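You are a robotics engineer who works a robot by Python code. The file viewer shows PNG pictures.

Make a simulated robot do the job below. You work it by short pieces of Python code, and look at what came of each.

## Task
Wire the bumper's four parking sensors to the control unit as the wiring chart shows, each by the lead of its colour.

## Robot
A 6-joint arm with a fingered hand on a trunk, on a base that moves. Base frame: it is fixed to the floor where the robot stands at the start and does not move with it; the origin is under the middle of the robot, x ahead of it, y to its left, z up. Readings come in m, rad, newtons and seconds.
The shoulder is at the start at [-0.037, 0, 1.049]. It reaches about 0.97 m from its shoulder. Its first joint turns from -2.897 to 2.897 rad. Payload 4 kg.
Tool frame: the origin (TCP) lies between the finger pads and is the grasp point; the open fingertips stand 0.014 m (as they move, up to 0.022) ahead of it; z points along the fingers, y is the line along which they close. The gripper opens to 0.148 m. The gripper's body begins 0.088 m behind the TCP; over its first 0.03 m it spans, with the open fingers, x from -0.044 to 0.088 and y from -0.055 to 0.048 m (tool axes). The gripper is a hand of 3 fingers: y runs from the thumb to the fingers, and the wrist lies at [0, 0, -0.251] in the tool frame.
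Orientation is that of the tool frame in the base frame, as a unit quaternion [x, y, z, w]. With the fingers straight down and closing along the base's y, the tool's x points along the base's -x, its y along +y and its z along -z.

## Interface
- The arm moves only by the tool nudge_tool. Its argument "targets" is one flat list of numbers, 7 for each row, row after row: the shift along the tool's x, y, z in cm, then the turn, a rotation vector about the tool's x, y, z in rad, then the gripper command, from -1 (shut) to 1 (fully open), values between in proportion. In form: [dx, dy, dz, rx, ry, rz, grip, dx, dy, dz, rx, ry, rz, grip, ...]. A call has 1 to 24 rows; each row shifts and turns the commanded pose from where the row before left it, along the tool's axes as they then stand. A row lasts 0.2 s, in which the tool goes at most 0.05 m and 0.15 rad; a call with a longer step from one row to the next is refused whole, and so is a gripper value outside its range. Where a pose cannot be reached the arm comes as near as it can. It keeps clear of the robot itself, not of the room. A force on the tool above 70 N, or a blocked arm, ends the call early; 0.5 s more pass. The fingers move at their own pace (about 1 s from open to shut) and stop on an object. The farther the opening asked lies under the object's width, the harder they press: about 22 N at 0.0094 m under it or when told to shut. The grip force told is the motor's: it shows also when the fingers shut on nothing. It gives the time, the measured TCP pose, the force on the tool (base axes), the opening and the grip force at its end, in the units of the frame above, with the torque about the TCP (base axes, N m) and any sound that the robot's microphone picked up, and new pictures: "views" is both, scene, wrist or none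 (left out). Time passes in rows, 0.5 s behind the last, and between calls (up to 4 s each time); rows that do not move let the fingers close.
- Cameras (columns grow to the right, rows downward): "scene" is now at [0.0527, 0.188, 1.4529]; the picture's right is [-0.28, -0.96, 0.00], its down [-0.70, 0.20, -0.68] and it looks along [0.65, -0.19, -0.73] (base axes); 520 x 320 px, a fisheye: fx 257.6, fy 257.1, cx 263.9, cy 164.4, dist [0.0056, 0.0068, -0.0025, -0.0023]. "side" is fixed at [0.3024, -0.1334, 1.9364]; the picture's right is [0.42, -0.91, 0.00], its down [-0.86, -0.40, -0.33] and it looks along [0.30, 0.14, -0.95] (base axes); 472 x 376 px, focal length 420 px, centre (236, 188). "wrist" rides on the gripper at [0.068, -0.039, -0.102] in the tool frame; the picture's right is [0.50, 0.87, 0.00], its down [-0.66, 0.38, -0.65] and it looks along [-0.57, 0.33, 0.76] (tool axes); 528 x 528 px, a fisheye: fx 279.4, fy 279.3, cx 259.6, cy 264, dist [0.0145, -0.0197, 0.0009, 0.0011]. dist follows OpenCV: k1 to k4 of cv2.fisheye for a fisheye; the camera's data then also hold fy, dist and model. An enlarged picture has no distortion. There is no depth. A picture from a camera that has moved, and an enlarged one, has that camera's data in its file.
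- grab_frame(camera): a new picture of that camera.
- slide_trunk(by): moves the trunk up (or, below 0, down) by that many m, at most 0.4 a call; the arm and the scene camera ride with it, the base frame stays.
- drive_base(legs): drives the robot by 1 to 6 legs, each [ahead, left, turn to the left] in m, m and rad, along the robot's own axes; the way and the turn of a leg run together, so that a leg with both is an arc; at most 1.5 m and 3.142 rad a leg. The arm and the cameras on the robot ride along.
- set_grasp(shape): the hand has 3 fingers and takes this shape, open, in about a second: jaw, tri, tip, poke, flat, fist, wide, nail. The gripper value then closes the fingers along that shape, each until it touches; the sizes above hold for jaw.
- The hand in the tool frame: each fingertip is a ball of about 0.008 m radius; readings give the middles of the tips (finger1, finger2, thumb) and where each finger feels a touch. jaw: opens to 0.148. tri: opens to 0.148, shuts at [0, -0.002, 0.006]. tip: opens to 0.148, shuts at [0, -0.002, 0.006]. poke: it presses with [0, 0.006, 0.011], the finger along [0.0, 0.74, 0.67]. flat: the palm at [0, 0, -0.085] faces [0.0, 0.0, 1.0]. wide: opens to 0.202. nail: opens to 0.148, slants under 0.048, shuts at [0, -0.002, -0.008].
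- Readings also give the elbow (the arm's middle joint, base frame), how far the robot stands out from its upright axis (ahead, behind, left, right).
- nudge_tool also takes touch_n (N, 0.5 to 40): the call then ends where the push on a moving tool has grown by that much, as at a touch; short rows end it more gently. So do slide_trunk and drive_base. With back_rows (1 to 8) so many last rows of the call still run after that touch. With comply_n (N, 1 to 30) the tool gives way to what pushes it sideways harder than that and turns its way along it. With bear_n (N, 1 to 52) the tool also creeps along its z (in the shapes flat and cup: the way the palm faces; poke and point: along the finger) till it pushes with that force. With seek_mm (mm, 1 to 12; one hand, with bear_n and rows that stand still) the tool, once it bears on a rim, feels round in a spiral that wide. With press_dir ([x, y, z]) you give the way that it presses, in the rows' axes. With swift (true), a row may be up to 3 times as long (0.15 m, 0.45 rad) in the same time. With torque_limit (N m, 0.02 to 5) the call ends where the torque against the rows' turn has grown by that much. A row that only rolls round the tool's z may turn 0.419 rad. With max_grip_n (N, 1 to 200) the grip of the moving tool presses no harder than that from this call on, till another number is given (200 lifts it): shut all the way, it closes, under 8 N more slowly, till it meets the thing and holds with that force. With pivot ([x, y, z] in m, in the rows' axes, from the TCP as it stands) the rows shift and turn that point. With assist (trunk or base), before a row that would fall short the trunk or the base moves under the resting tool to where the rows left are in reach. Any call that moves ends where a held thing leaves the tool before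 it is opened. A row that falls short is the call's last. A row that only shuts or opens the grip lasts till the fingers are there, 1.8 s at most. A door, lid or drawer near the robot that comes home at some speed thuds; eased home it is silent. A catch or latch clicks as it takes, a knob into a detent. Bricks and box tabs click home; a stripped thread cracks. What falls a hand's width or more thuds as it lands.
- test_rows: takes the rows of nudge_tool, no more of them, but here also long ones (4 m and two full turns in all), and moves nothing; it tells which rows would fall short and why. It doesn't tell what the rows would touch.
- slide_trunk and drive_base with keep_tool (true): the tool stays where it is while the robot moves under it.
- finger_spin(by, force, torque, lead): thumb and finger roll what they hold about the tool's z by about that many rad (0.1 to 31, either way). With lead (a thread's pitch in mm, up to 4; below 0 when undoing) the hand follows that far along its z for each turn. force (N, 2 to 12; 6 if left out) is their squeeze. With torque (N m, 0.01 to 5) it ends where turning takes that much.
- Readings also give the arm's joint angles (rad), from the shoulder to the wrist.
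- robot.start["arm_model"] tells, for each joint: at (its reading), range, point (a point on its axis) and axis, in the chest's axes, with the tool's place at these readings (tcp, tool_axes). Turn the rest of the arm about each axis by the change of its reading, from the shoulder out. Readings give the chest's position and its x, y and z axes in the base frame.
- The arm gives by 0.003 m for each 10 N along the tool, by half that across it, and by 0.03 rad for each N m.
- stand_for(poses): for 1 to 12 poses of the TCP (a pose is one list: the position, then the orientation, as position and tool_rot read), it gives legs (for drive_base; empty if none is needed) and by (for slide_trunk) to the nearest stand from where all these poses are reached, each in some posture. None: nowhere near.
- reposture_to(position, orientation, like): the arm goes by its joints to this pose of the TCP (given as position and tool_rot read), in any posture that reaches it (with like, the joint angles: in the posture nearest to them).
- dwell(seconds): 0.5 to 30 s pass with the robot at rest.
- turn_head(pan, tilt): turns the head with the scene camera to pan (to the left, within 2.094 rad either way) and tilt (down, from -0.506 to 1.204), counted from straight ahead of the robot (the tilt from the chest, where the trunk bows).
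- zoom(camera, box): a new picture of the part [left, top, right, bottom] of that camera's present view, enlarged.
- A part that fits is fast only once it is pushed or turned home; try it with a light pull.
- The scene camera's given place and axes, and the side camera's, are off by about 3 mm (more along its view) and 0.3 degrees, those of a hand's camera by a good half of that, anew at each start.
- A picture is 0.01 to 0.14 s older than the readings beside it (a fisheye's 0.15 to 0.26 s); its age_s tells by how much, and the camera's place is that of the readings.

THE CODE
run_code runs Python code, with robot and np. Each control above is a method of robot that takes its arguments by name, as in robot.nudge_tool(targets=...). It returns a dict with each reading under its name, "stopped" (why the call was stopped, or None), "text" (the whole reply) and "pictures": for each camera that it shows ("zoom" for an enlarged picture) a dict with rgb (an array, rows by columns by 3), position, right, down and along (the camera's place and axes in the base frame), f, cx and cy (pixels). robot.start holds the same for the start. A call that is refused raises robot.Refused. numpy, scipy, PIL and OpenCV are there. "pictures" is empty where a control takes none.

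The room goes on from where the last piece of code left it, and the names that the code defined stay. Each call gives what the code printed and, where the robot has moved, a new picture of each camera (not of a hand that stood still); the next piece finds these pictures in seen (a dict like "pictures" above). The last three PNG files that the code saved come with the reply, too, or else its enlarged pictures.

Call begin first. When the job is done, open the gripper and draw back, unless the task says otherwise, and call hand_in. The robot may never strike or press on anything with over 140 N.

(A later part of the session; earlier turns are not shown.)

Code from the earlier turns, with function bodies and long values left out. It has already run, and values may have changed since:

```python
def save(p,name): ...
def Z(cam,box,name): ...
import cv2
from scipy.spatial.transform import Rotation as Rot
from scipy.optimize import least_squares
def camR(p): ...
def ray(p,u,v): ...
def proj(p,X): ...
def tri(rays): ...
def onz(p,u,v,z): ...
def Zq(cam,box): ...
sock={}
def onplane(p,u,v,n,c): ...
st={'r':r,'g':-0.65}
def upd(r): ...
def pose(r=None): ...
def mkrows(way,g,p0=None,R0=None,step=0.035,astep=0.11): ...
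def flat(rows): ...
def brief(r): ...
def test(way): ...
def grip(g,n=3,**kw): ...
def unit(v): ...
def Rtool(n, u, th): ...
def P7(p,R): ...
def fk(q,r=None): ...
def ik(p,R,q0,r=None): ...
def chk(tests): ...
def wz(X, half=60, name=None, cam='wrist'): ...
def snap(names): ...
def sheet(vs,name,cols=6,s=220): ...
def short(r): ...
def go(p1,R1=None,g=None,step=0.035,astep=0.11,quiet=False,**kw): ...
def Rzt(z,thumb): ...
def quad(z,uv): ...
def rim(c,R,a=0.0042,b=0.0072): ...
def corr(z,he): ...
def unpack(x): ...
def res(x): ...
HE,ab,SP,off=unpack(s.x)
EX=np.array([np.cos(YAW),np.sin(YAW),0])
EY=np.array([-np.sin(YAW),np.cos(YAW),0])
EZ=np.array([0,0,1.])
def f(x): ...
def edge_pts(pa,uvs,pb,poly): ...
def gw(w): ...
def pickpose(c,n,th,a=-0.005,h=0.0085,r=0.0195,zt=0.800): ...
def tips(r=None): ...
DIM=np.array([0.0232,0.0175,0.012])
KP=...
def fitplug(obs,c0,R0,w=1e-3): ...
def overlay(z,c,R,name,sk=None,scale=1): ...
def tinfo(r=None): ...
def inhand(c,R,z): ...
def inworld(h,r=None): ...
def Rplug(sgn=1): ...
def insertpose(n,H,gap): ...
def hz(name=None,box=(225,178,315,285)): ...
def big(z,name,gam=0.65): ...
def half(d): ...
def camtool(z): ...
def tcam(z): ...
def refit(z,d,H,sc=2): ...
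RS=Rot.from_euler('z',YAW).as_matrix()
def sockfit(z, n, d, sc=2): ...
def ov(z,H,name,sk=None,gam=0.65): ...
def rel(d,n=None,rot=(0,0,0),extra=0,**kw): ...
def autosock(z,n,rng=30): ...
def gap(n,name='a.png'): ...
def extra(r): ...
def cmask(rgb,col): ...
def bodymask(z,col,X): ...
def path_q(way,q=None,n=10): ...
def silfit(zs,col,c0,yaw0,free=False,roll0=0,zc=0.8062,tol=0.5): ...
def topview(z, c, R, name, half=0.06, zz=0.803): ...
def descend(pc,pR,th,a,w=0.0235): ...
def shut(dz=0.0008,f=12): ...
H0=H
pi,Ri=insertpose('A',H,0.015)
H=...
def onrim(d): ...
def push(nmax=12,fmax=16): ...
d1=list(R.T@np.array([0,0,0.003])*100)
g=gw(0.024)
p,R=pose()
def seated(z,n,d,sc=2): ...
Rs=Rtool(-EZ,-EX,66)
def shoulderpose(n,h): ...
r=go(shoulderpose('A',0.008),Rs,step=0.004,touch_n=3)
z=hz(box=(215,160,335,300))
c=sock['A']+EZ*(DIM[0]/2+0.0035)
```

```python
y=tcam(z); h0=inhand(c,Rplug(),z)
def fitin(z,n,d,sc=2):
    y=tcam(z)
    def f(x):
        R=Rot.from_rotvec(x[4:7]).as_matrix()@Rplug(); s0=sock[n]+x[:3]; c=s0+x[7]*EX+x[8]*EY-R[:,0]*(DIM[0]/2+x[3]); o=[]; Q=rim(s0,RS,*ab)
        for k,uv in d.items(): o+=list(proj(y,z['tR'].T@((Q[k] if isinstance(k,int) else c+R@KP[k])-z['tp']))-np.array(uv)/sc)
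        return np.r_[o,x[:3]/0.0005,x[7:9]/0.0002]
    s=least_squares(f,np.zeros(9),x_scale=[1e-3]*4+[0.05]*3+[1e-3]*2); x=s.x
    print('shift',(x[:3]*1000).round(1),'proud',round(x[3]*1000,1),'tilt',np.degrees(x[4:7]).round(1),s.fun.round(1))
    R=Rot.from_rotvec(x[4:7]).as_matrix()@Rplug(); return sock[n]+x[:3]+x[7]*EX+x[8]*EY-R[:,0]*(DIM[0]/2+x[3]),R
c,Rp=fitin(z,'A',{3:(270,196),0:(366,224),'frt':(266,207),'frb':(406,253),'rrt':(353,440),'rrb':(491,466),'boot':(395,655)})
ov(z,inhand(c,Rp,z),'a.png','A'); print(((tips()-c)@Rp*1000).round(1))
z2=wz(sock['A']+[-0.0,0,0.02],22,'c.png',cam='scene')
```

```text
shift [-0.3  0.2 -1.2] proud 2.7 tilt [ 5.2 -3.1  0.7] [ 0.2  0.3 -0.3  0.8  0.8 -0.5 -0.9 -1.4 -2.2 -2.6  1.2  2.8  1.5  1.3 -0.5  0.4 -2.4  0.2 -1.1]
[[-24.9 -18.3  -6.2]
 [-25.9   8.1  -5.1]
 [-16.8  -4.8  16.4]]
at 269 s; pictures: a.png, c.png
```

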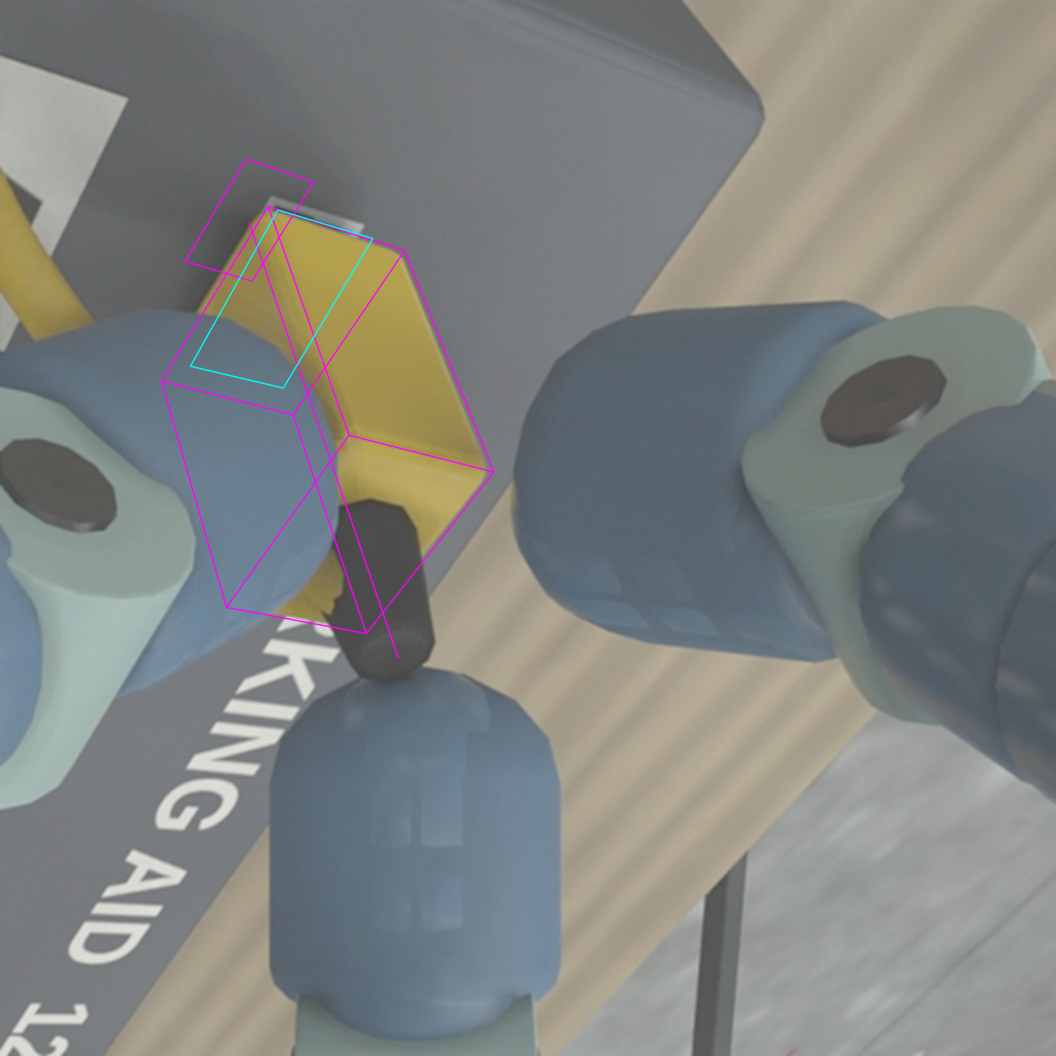

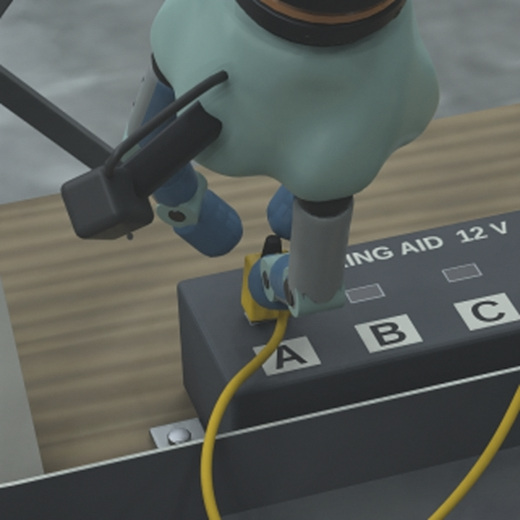

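```python
r=rel([-0.003,-0.0029,0.001],n=1)
r=grip(gw(0.006),n=2); tinfo()
r=rel([0,0,-0.012],n=12,touch_n=3); brief(r); print(((tips()-c)@Rp*1000).round(1))
z=hz(box=(215,160,335,300)); big(z,'a.png')
```

```text
w 0.0067 gf 0.0 tips [[0.0099, 0.0062, 0.0059], [-0.0098, 0.006, 0.0067], [0.0004, -0.0108, 0.0059]] touch None
t 272.6 p [0.8422, 0.021, 0.8938] F [0.4, 0.1, 1.6] T [0.02, -0.02, 0.03] w 0.0064 gf 0.1 stop stopped in row 7: the force on the tool changed by as much as was asked; the commanded pose now lies on the row's line, as far along as the tool got {'touch': [[0.0064, 0.0063, 0.0131], [-0.0028, 0.0068, 0.0079], None]}
[[-22.7 -13.1  -0.2]
 [-23.5   7.1   1.6]
 [-17.4  -3.2  15.7]]
at 273 s; pictures: scene, wrist, side, a.png
```

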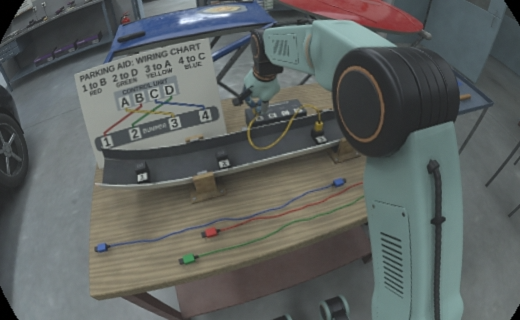

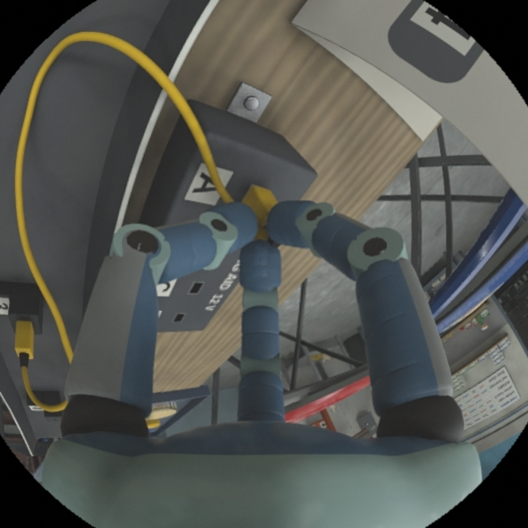

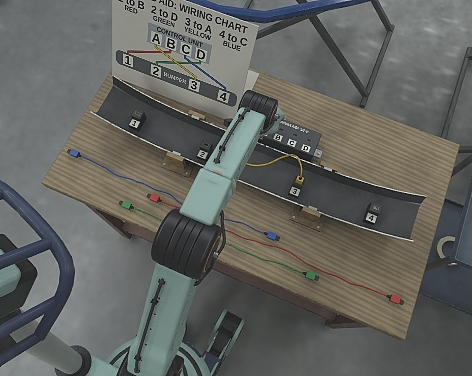

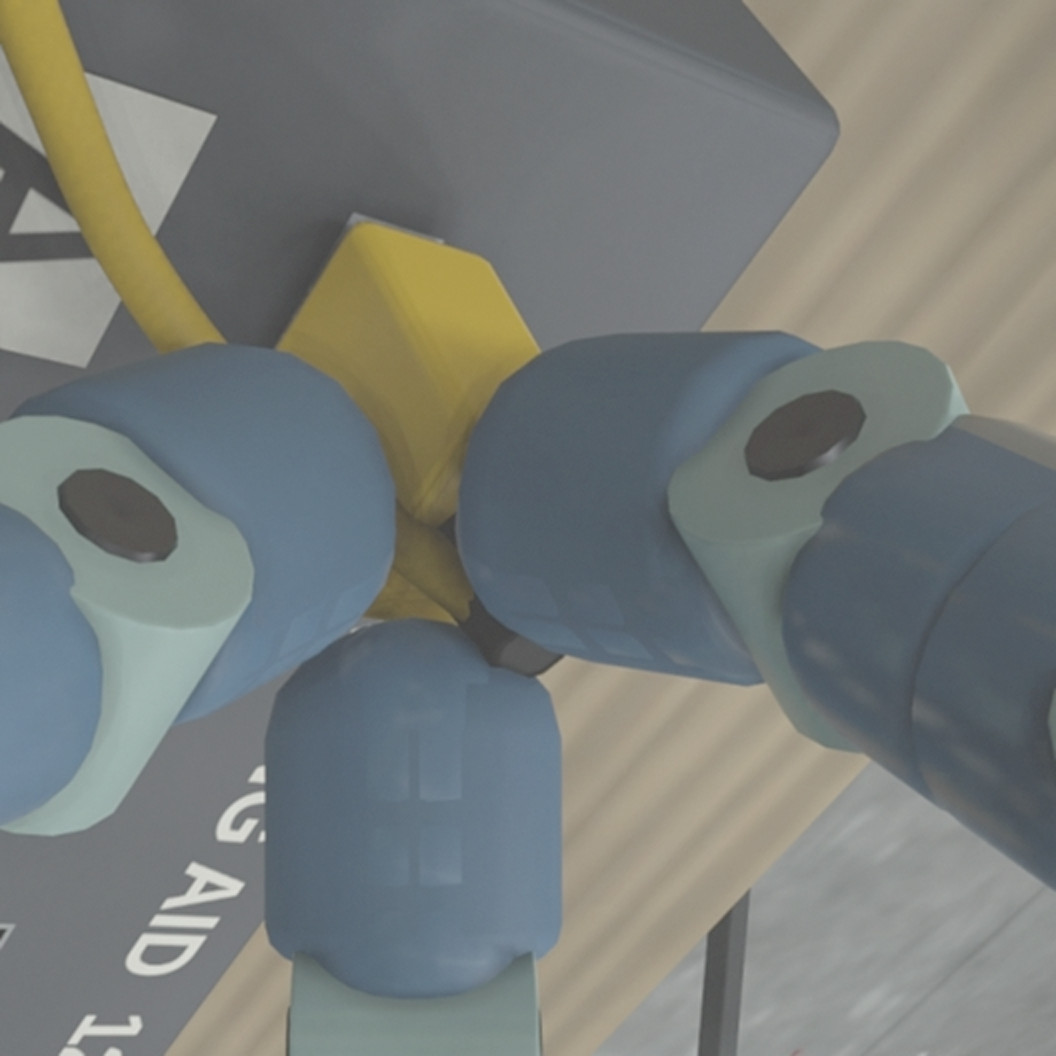

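```python
r=push(nmax=10,fmax=18); tinfo()
z=hz(box=(215,160,335,300)); big(z,'a.png')
```

```text
[0.8429, 0.0207, 0.8941] [-0.04  1.08  3.74] 0.0072 None {}
[0.8417, 0.0196, 0.8925] [-0.08  0.52  7.27] 0.0081 None {}
[0.8412, 0.0195, 0.8921] [-0.11  1.15  8.76] 0.0066 None {'heard': 'snap'}
w 0.0066 gf 0.0 tips [[0.0099, 0.0062, 0.0059], [-0.0095, 0.0054, 0.0058], [0.0004, -0.0108, 0.0059]] touch [[0.0092, 0.0053, 0.0149], [-0.0073, 0.0057, 0.0119], None]
at 275 s; pictures: scene, wrist, side, a.png
```

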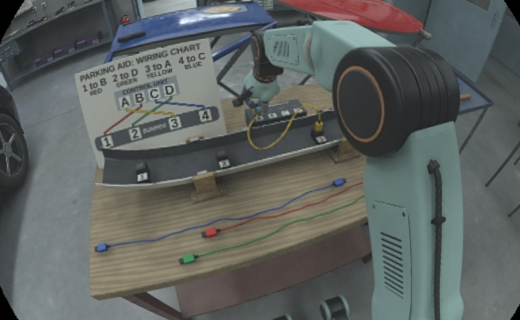

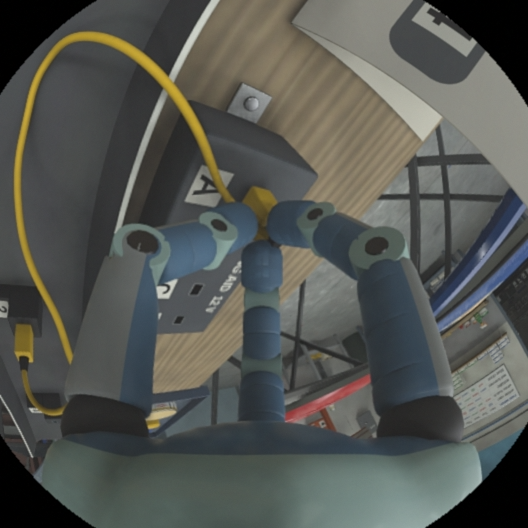

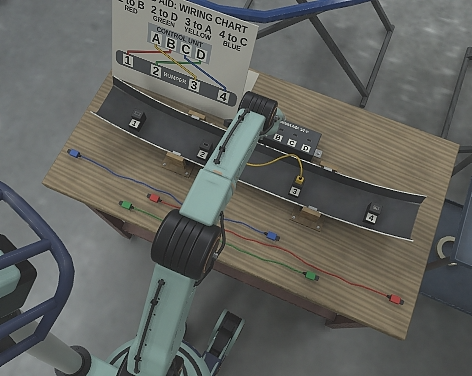

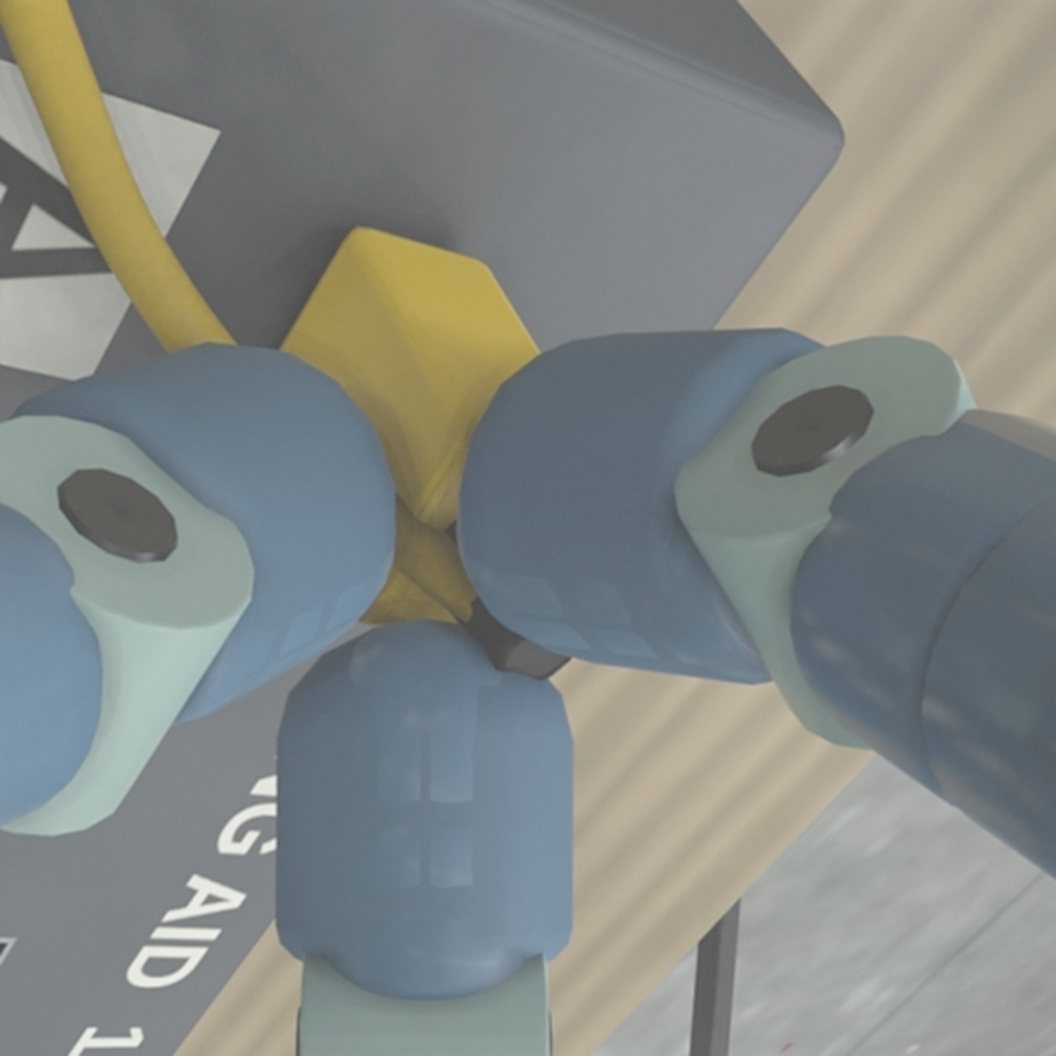

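```python
r=push(nmax=4,fmax=15)
r=rel([0,0,0.014],n=7); r=grip(gw(0.02),n=1)
p,R=pose()
r=go(p+[-0.01,0,0.02],R,step=0.006,touch_n=4,quiet=True)
r=go([0.803,0.02,0.915],Ri,step=0.008,touch_n=4,g=-0.1)
z=wz(sock['A']+[0,0,0.012],45); big(z,'a.png')
go([0.70,0.0,1.02],Ri,quiet=True)
z2=wz([0.76,-0.03,0.86],55,'b.png',cam='scene')
```

```text
[0.8431, 0.0202, 0.8908] [0.15 0.96 9.18] 0.0066 None {}
[0.8428, 0.0218, 0.89] [-0.01  1.98 10.75] 0.0074 None {}
[0.8426, 0.0218, 0.8902] [-1.2   2.99 14.46] 0.0067 None {}
[0.8427, 0.0219, 0.89] [-1.13  3.08 18.15] 0.007 None {}
t 286.1 p [0.8045, 0.0209, 0.9168] F [0.3, -0.7, 0.1] T [0.0, -0.01, 0.01] w 0.0664 gf 0.0 stop None {}
   err mm [1.5 0.9 1.8] deg 0.14 q [-0.068, 0.257, 0.0, 1.508, -0.143, 0.649, 0.101]
at 288 s; pictures: scene, wrist, side, a.png, b.png
```

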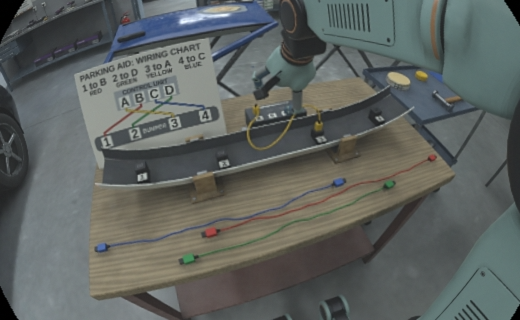

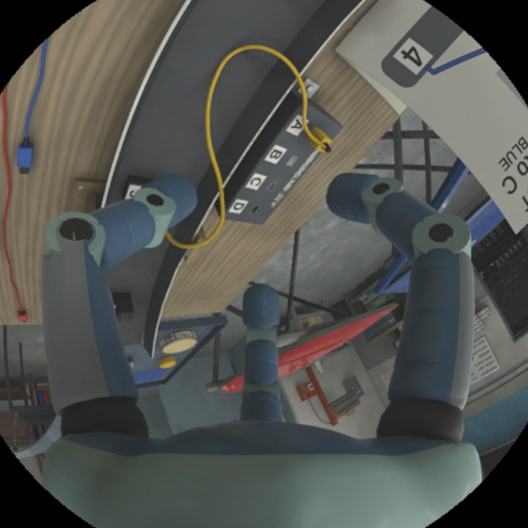

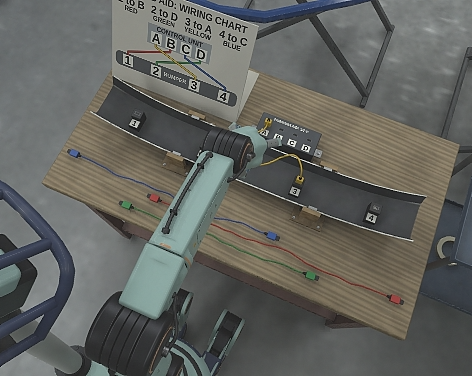

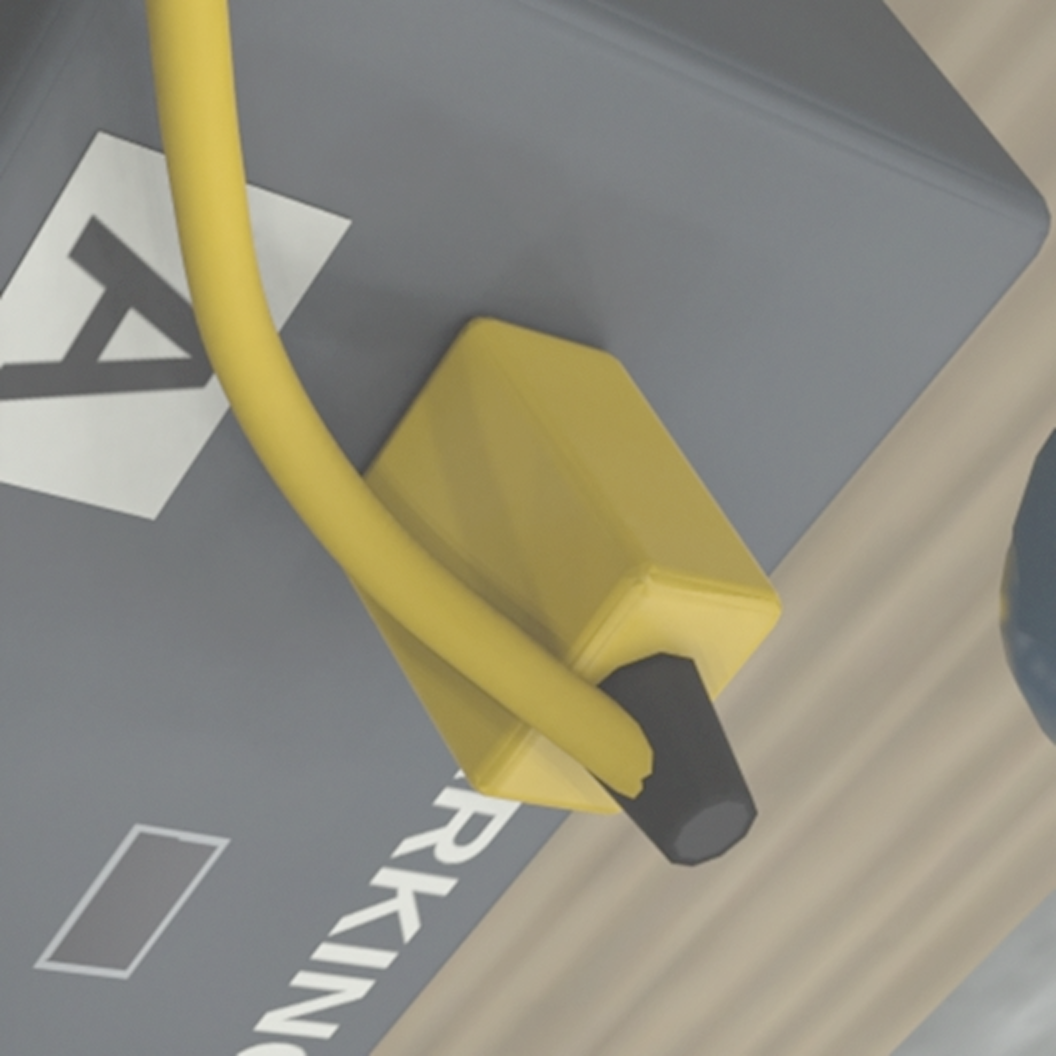

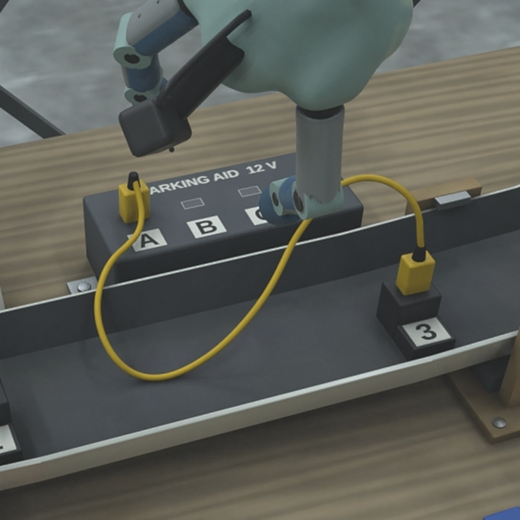

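```python
def proud(z,n,nb,dr,dp,sc=2):
    y=corr(z,HE)
    def f(x):
        R=Rot.from_rotvec(x[4:7]).as_matrix()@Rplug(); c=sock[n]+x[:3]-R[:,0]*(DIM[0]/2+x[3]); o=[]; Q=rim(sock[nb]+x[:3],RS,*ab)
        for k,uv in dr.items(): o+=list(proj(y,Q[k])-np.array(uv)/sc)
        for k,uv in dp.items(): o+=list(proj(y,c+R@KP[k])-np.array(uv)/sc)
        return np.r_[o,x[:3]/0.0007]
    s=least_squares(f,np.zeros(7),x_scale=[1e-3]*4+[0.05]*3); print('proud mm',round(s.x[3]*1000,2),'tilt',np.degrees(s.x[4:]).round(1),s.fun.round(1))
proud(z,'A','B',{3:(137,824),0:(231,838),2:(34,967),1:(128,978)},dict(frt=(478,313),frb=(614,353),rrt=(647,571),rrb=(786,601),rlt=(478,793)))
pc=np.array([0.554,0.508,0.8062]); pR=Rot.from_euler('z',92,degrees=True).as_matrix()
pk,Rk=pickpose(pc,pR[:,0],55)
Rm2=Rzt([0.15,0.4,-1],[0,1,0])
path_q([([0.58,0.25,0.99],Rm2),(pk+[0,0,0.05],Rk),(pk,Rk)])
go([0.58,0.25,0.99],Rm2,quiet=True)
go(pk+[0,0,0.05],Rk,g=-0.1)
z=wz(pc,60)
pc,pR=silfit([z],'b',pc,1.6); overlay(z,pc,pR,'a.png'); topview(z,pc,pR,'b.png')
```

```text
proud mm 0.21 tilt [-0.9 -0.6  1.3] [-0.  -0.7  1.  -0.  -0.  -0.1  0.4 -0.1 -2.3 -1.5 -0.2  0.3  0.4 -1.   1.7  1.5 -0.9  1.2  1.8 -1.9  0.7]
[-0.45 -0.06  0.    1.75  0.22  0.97  1.87] 0.0 min|q5| 0.87
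[-0.66  0.39  0.    1.75  1.3   0.65  1.11] 0.0 min|q5| 0.65
[-0.65  0.48  0.    1.78  1.44  0.64  0.93] 0.0 min|q5| 0.64
t 293.7 p [0.555, 0.5052, 0.8686] F [0.1, -0.3, 0.4] T [0.01, 0.01, 0.0] w 0.0664 gf 0.1 stop None {}
   err mm [ 0.8491  1.5199 -1.3282] deg 0.29 q [-0.656, 0.396, 0.0, 1.742, 1.302, 0.661, 1.112]
plug [0.547  0.5042 0.806 ] yaw,roll,pitch [91.7 -0.3  1.1] rms mm 1.27
Traceback (most recent call last):
  File "code66", line 18, in <module>
    pc,pR=silfit([z],'b',pc,1.6); overlay(z,pc,pR,'a.png'); topview(z,pc,pR,'b.png')
          ~~~~~~^^^^^^^^^^^^^^^^
  File "code45", line 19, in silfit
    if rms>tol: raise RuntimeError('bad fit')
                ^^^^^^^^^^^^^^^^^^^^^^^^^^^^^
RuntimeError: bad fit
at 294 s; pictures: scene, wrist, side, 487_zoom.png
```

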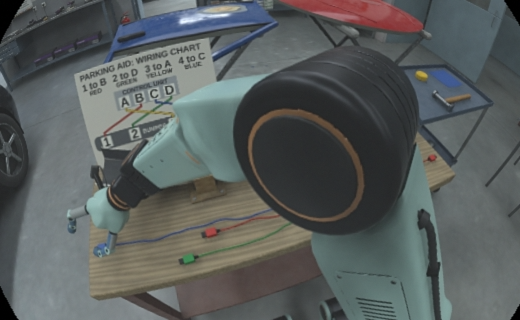

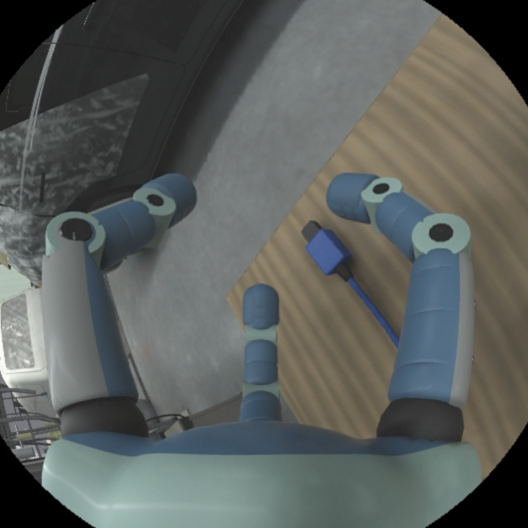

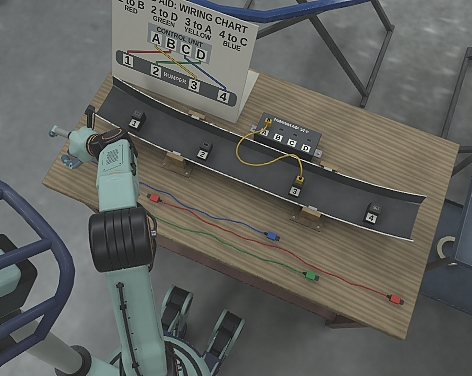

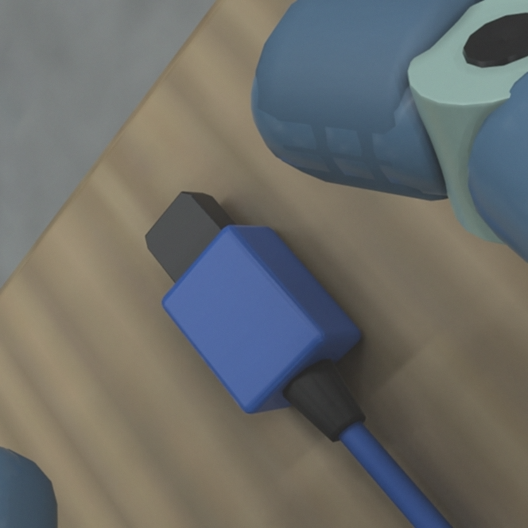

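```python
hs=cv2.cvtColor(np.asarray(z['rgb']),cv2.COLOR_RGB2HSV)
for uv in [(240,320),(290,280),(320,310),(345,335),(262,400),(300,100),(380,160),(330,400),(190,230)]: print(uv,hs[uv[1],uv[0]])
def cmask(rgb,col):
    h,s,v=cv2.split(cv2.cvtColor(np.asarray(rgb),cv2.COLOR_RGB2HSV).astype(int))
    if col=='y': m=(h>=17)&(h<=32)&(s>150)&(v>50)
    if col=='r': m=((h<=6)|(h>=170))&(s>100)&(v>40)
    if col=='g': m=(h>=48)&(h<=80)&(s>80)&(v>30)
    if col=='b': m=(h>=108)&(h<=128)&(s>65)&(v>40)
    return m.astype(np.uint8)
pc,pR=silfit([z],'b',pc,1.6); overlay(z,pc,pR,'a.png')
```

```text
(240, 320) [111 127 159]
(290, 280) [112 112 100]
(320, 310) [111 110  97]
(345, 335) [112 113  86]
(262, 400) [111 145 111]
(300, 100) [105  89 117]
(380, 160) [103  84  91]
(330, 400) [ 0  5 50]
(190, 230) [120   6  81]
plug [0.5496 0.5023 0.8063] yaw,roll,pitch [91.8  0.  -0.2] rms mm 0.48
at 294 s; pictures: a.png
```

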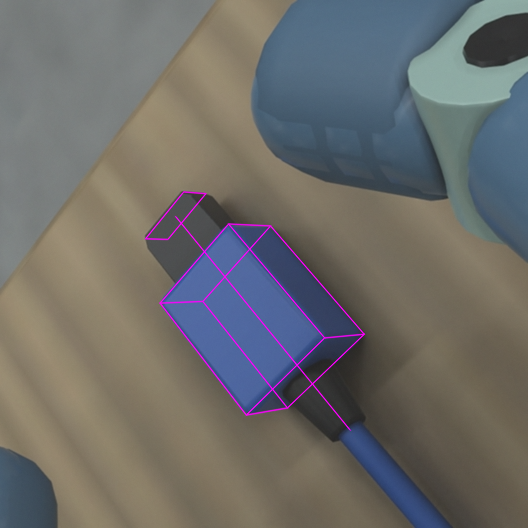

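```python
pk,Rk=descend(pc,pR,55,-0.0045,w=0.0225)
r=rel([0,0,-0.0008],n=1,extra=2); brief(r)
z=hz('b.png')
shut(f=16)
r=rel([0,0,0.015],n=5,extra=1); brief(r)
z=hz(); ov(z,H0,'a.png')
```

```text
t 300.6 p [0.5493, 0.4997, 0.8198] F [0.5, -0.1, 2.0] T [0.01, 0.0, 0.0] w 0.0217 gf 0.0 stop stopped in row 8: the force on the tool changed by as much as was asked; the commanded pose now lies on the row's line, as far along as the tool got {'touch': [[0.0182, 0.0153, 0.0099], [-0.0185, 0.0151, 0.011], None]}
   err mm [-0.4216  1.4711  5.2814] deg 0.47 q [-0.644, 0.457, 0.0, 1.812, 1.477, 0.637, 0.888]
[[ -3.7 -16.8   2.8]
 [ -2.5  17.3   2.6]
 [ 13.3   0.1  25.9]]
t 301.7 p [0.5494, 0.4997, 0.8195] F [-0.1, 0.6, 3.9] T [0.03, 0.0, 0.02] w 0.0223 gf 0.1 stop None {'touch': [[0.0182, 0.0149, 0.01], [-0.0171, 0.015, 0.0093], None]}
t 304.1 p [0.5492, 0.499, 0.8178] F [-0.3, 0.6, 1.5] T [0.0, 0.02, 0.01] w 0.0105 gf 16.1 stop None {'touch': [[0.0092, 0.0065, 0.0056], [-0.0086, 0.0059, 0.005], [0.0, 0.0007, 0.0064]]}
[[ -2.5 -13.1   3.6]
 [ -2.9  13.7   3.5]
 [  1.2   0.7  12.8]]
t 305.6 p [0.5479, 0.4992, 0.8317] F [0.4, -0.8, -0.3] T [0.02, -0.02, -0.01] w 0.0104 gf 15.9 stop None {'touch': [[0.0097, 0.0061, 0.0045], [-0.0093, 0.0063, 0.0051], [0.0002, 0.0007, 0.0065]]}
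at 306 s; pictures: scene, wrist, side, b.png, a.png
```

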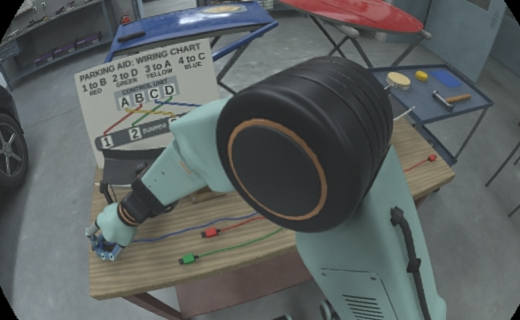

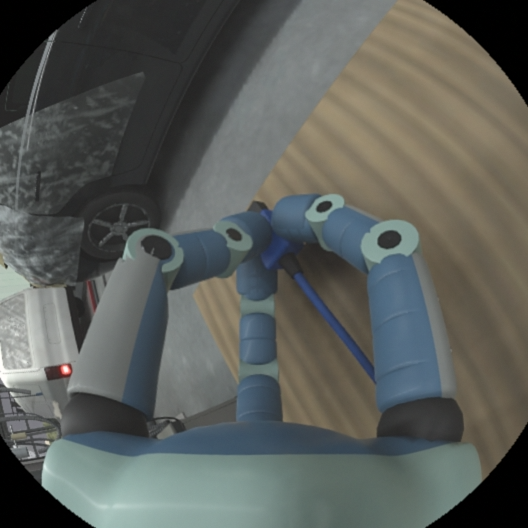

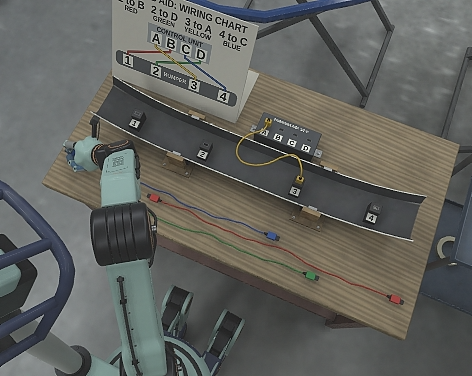

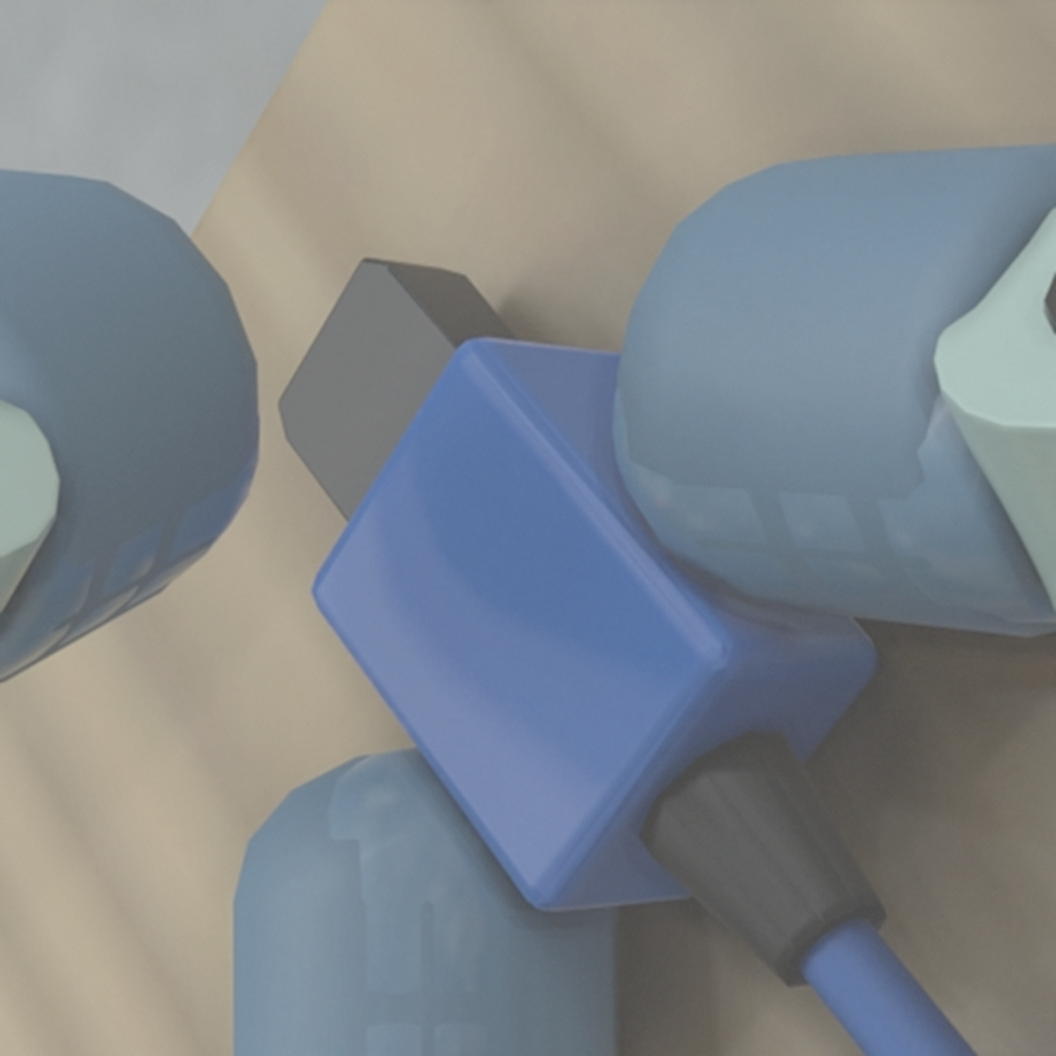

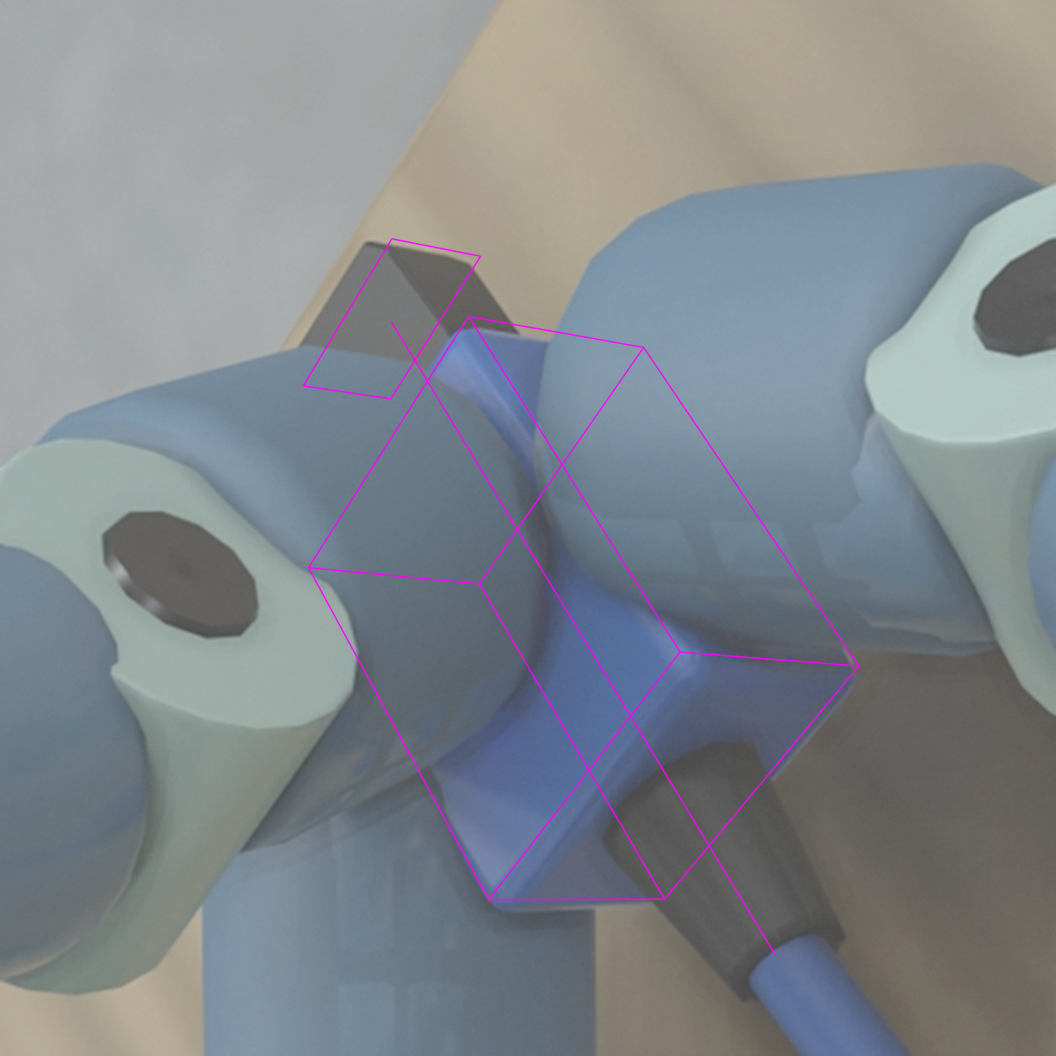

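```python
H=refit(z,dict(frt=(457,325),rlt=(497,913),rrt=(688,657),rrb=(860,666),nrt=(367,242),nrb=(468,262),boot=(790,965)),H0)
pi,Ri=insertpose('C',H,0.035)
p,R=pose()
def slerp(R,R2,s): return R@Rot.from_rotvec(Rot.from_matrix(R.T@R2).as_rotvec()*s).as_matrix()
way=[([0.555,0.46,0.92],R),([0.57,0.36,1.02],slerp(R,Ri,0.25)),([0.60,0.22,1.10],slerp(R,Ri,0.6)),([0.66,0.08,1.10],Ri)]
path_q(way+[([0.76,-0.05,1.03],Ri),(pi,Ri)])
for w in way: go(*w,step=0.02,astep=0.09,quiet=True)
tinfo()
z2=wz([0.65,0.0,0.9],110,'a.png',cam='scene'); z3=wz([0.65,0.0,0.9],100,'b.png',cam='side')
```

```text
res [-0.  -0.8 -0.7  0.1 -0.8  1.2  1.4  0.4  3.   1.7 -3.  -0.9 -0.1 -1.5  0.6 -0.1 -0.5] 
H [0.0001 0.0072 0.0095] tip [-0.0001 -0.0042  0.0292] drot [-0.1525 -1.8688  0.8758] theta 59.96546405303415
touch in plug [array([-3.9, -9.6,  3.2]), array([-3.3,  9.4,  3.2]), array([ 0.6, -0.3,  7.1])]
[-0.6   0.25  0.    1.8   1.2   0.73  1.2 ] 0.0 min|q5| 0.65
[-0.52  0.08  0.    1.57  0.57  1.07  1.38] 0.0 min|q5| 0.76
[-0.44 -0.03  0.    1.36  0.11  1.37  0.99] 0.0 min|q5| 1.11
[-0.26 -0.19  0.    1.6  -0.2   1.    0.3 ] 0.0 min|q5| 1.0
[ 0.13  0.07  0.    1.46  0.13  0.86 -0.17] 0.0 min|q5| 0.86
[ 0.13  0.37  0.    1.33  0.15  0.7  -0.2 ] 0.0 min|q5| 0.7
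w 0.0097 gf 16.0 tips [[0.0147, 0.0055, 0.0037], [-0.0146, 0.006, 0.0038], [-0.0002, -0.0039, 0.0036]] touch [[0.01, 0.0058, 0.0037], [-0.0089, 0.0058, 0.0043], [-0.0002, 0.0007, 0.0062]]
at 314 s; pictures: scene, wrist, side, a.png, b.png
```

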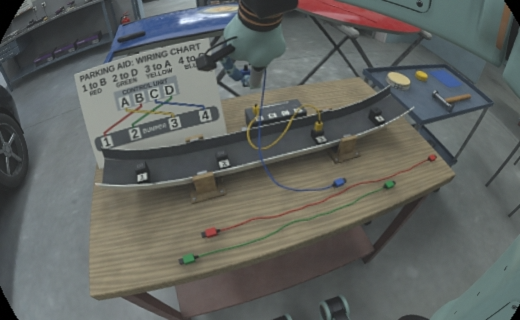

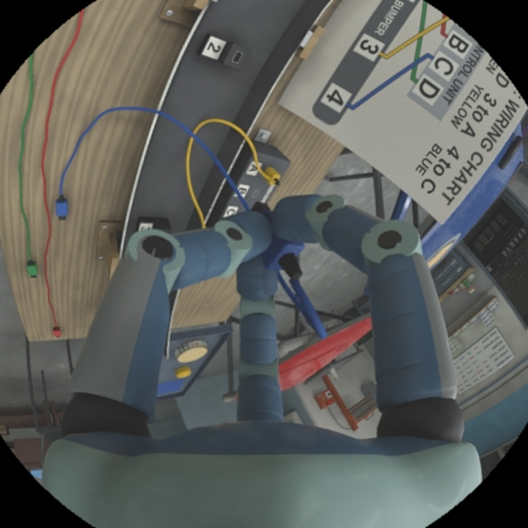

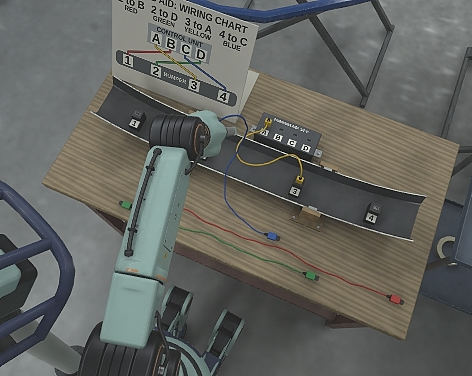

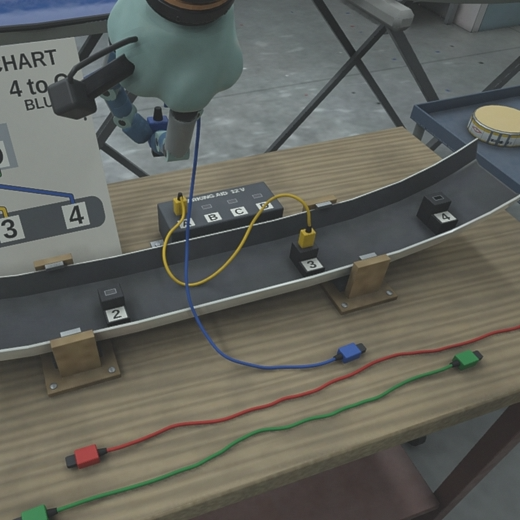

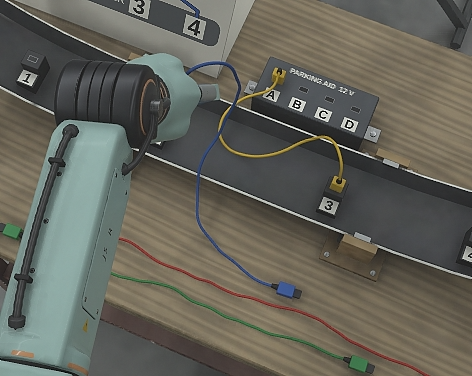

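```python
go([0.72,-0.05,1.07],Ri,step=0.02,quiet=True)
go([0.82,-0.064,1.0],Ri,step=0.02,quiet=True)
go(pi+[0,0,0.02],Ri,step=0.015,touch_n=3); tinfo()
z2=wz([0.75,-0.03,0.88],75,'a.png',cam='scene'); z3=wz([0.75,-0.03,0.9],80,'b.png',cam='side')
```

```text
t 321.2 p [0.8439, -0.0622, 0.937] F [-0.2, -1.3, -0.2] T [0.0, 0.01, 0.01] w 0.0097 gf 16.2 stop None {'touch': [[0.0085, 0.0062, 0.0032], [-0.0086, 0.0055, 0.0029], [-0.0001, 0.0018, 0.006]]}
   err mm [-0.6101  1.89    0.6049] deg 0.48 q [0.122, 0.354, 0.0, 1.295, 0.131, 0.75, -0.176]
w 0.0097 gf 16.2 tips [[0.0147, 0.0055, 0.0037], [-0.0146, 0.006, 0.0038], [-0.0002, -0.0039, 0.0036]] touch [[0.0085, 0.0062, 0.0032], [-0.0086, 0.0055, 0.0029], [-0.0001, 0.0018, 0.006]]
at 321 s; pictures: scene, wrist, side, a.png, b.png
```

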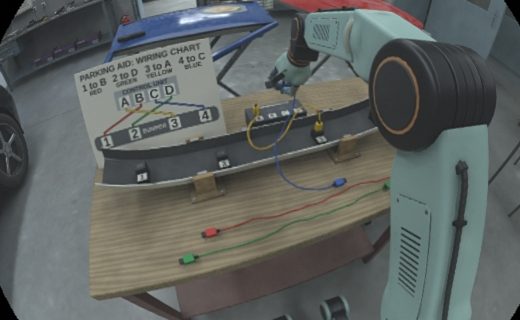

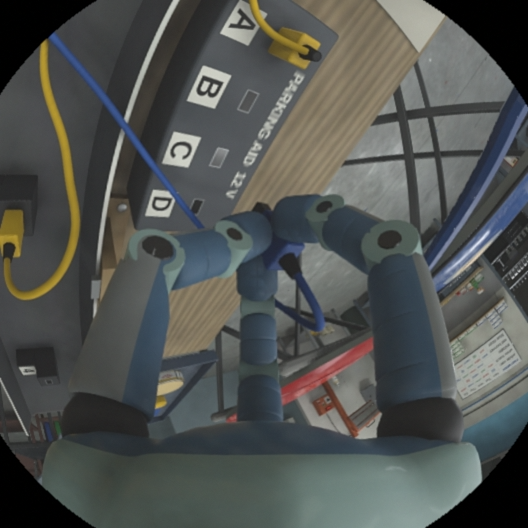

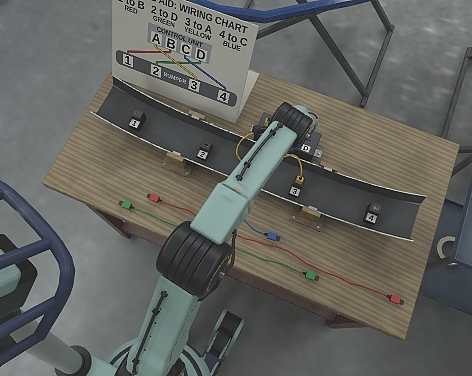

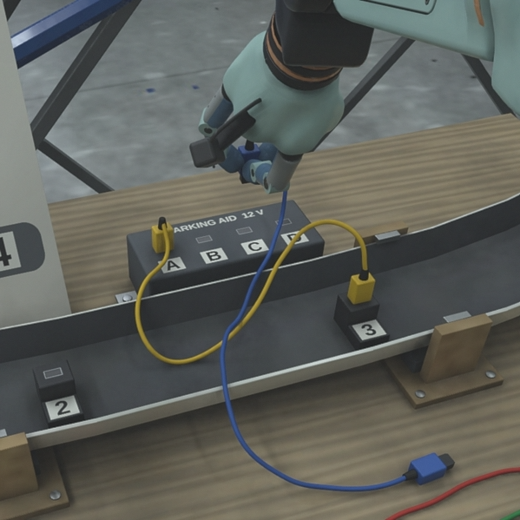

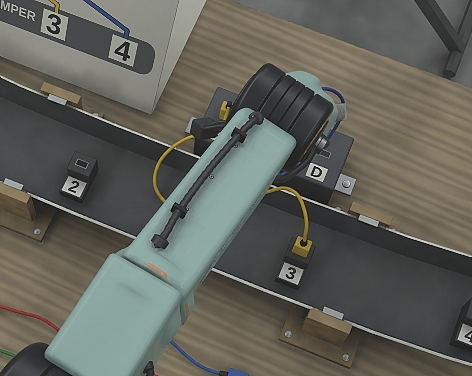

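```python
pi,Ri=insertpose('C',H,0.012)
go(pi,Ri,step=0.008,touch_n=3); tinfo()
z=hz(); ov(z,H,'a.png','C'); z2=wz(sock['C']+[-0.02,0,0.02],35,'b.png',cam='scene')
```

```text
t 323.5 p [0.8439, -0.0647, 0.8912] F [-0.1, 0.0, 0.1] T [0.0, 0.02, -0.01] w 0.0097 gf 16.1 stop None {'touch': [[0.0091, 0.0058, 0.0044], [-0.01, 0.006, 0.0044], [0.0005, 0.0021, 0.007]]}
   err mm [-0.6101 -0.61   -2.1951] deg 0.23 q [0.127, 0.391, 0.0, 1.363, 0.159, 0.654, -0.216]
w 0.0097 gf 16.1 tips [[0.0147, 0.0055, 0.0037], [-0.0146, 0.006, 0.0038], [-0.0002, -0.0039, 0.0036]] touch [[0.0091, 0.0058, 0.0044], [-0.01, 0.006, 0.0044], [0.0005, 0.0021, 0.007]]
at 324 s; pictures: scene, wrist, side, a.png, b.png
```

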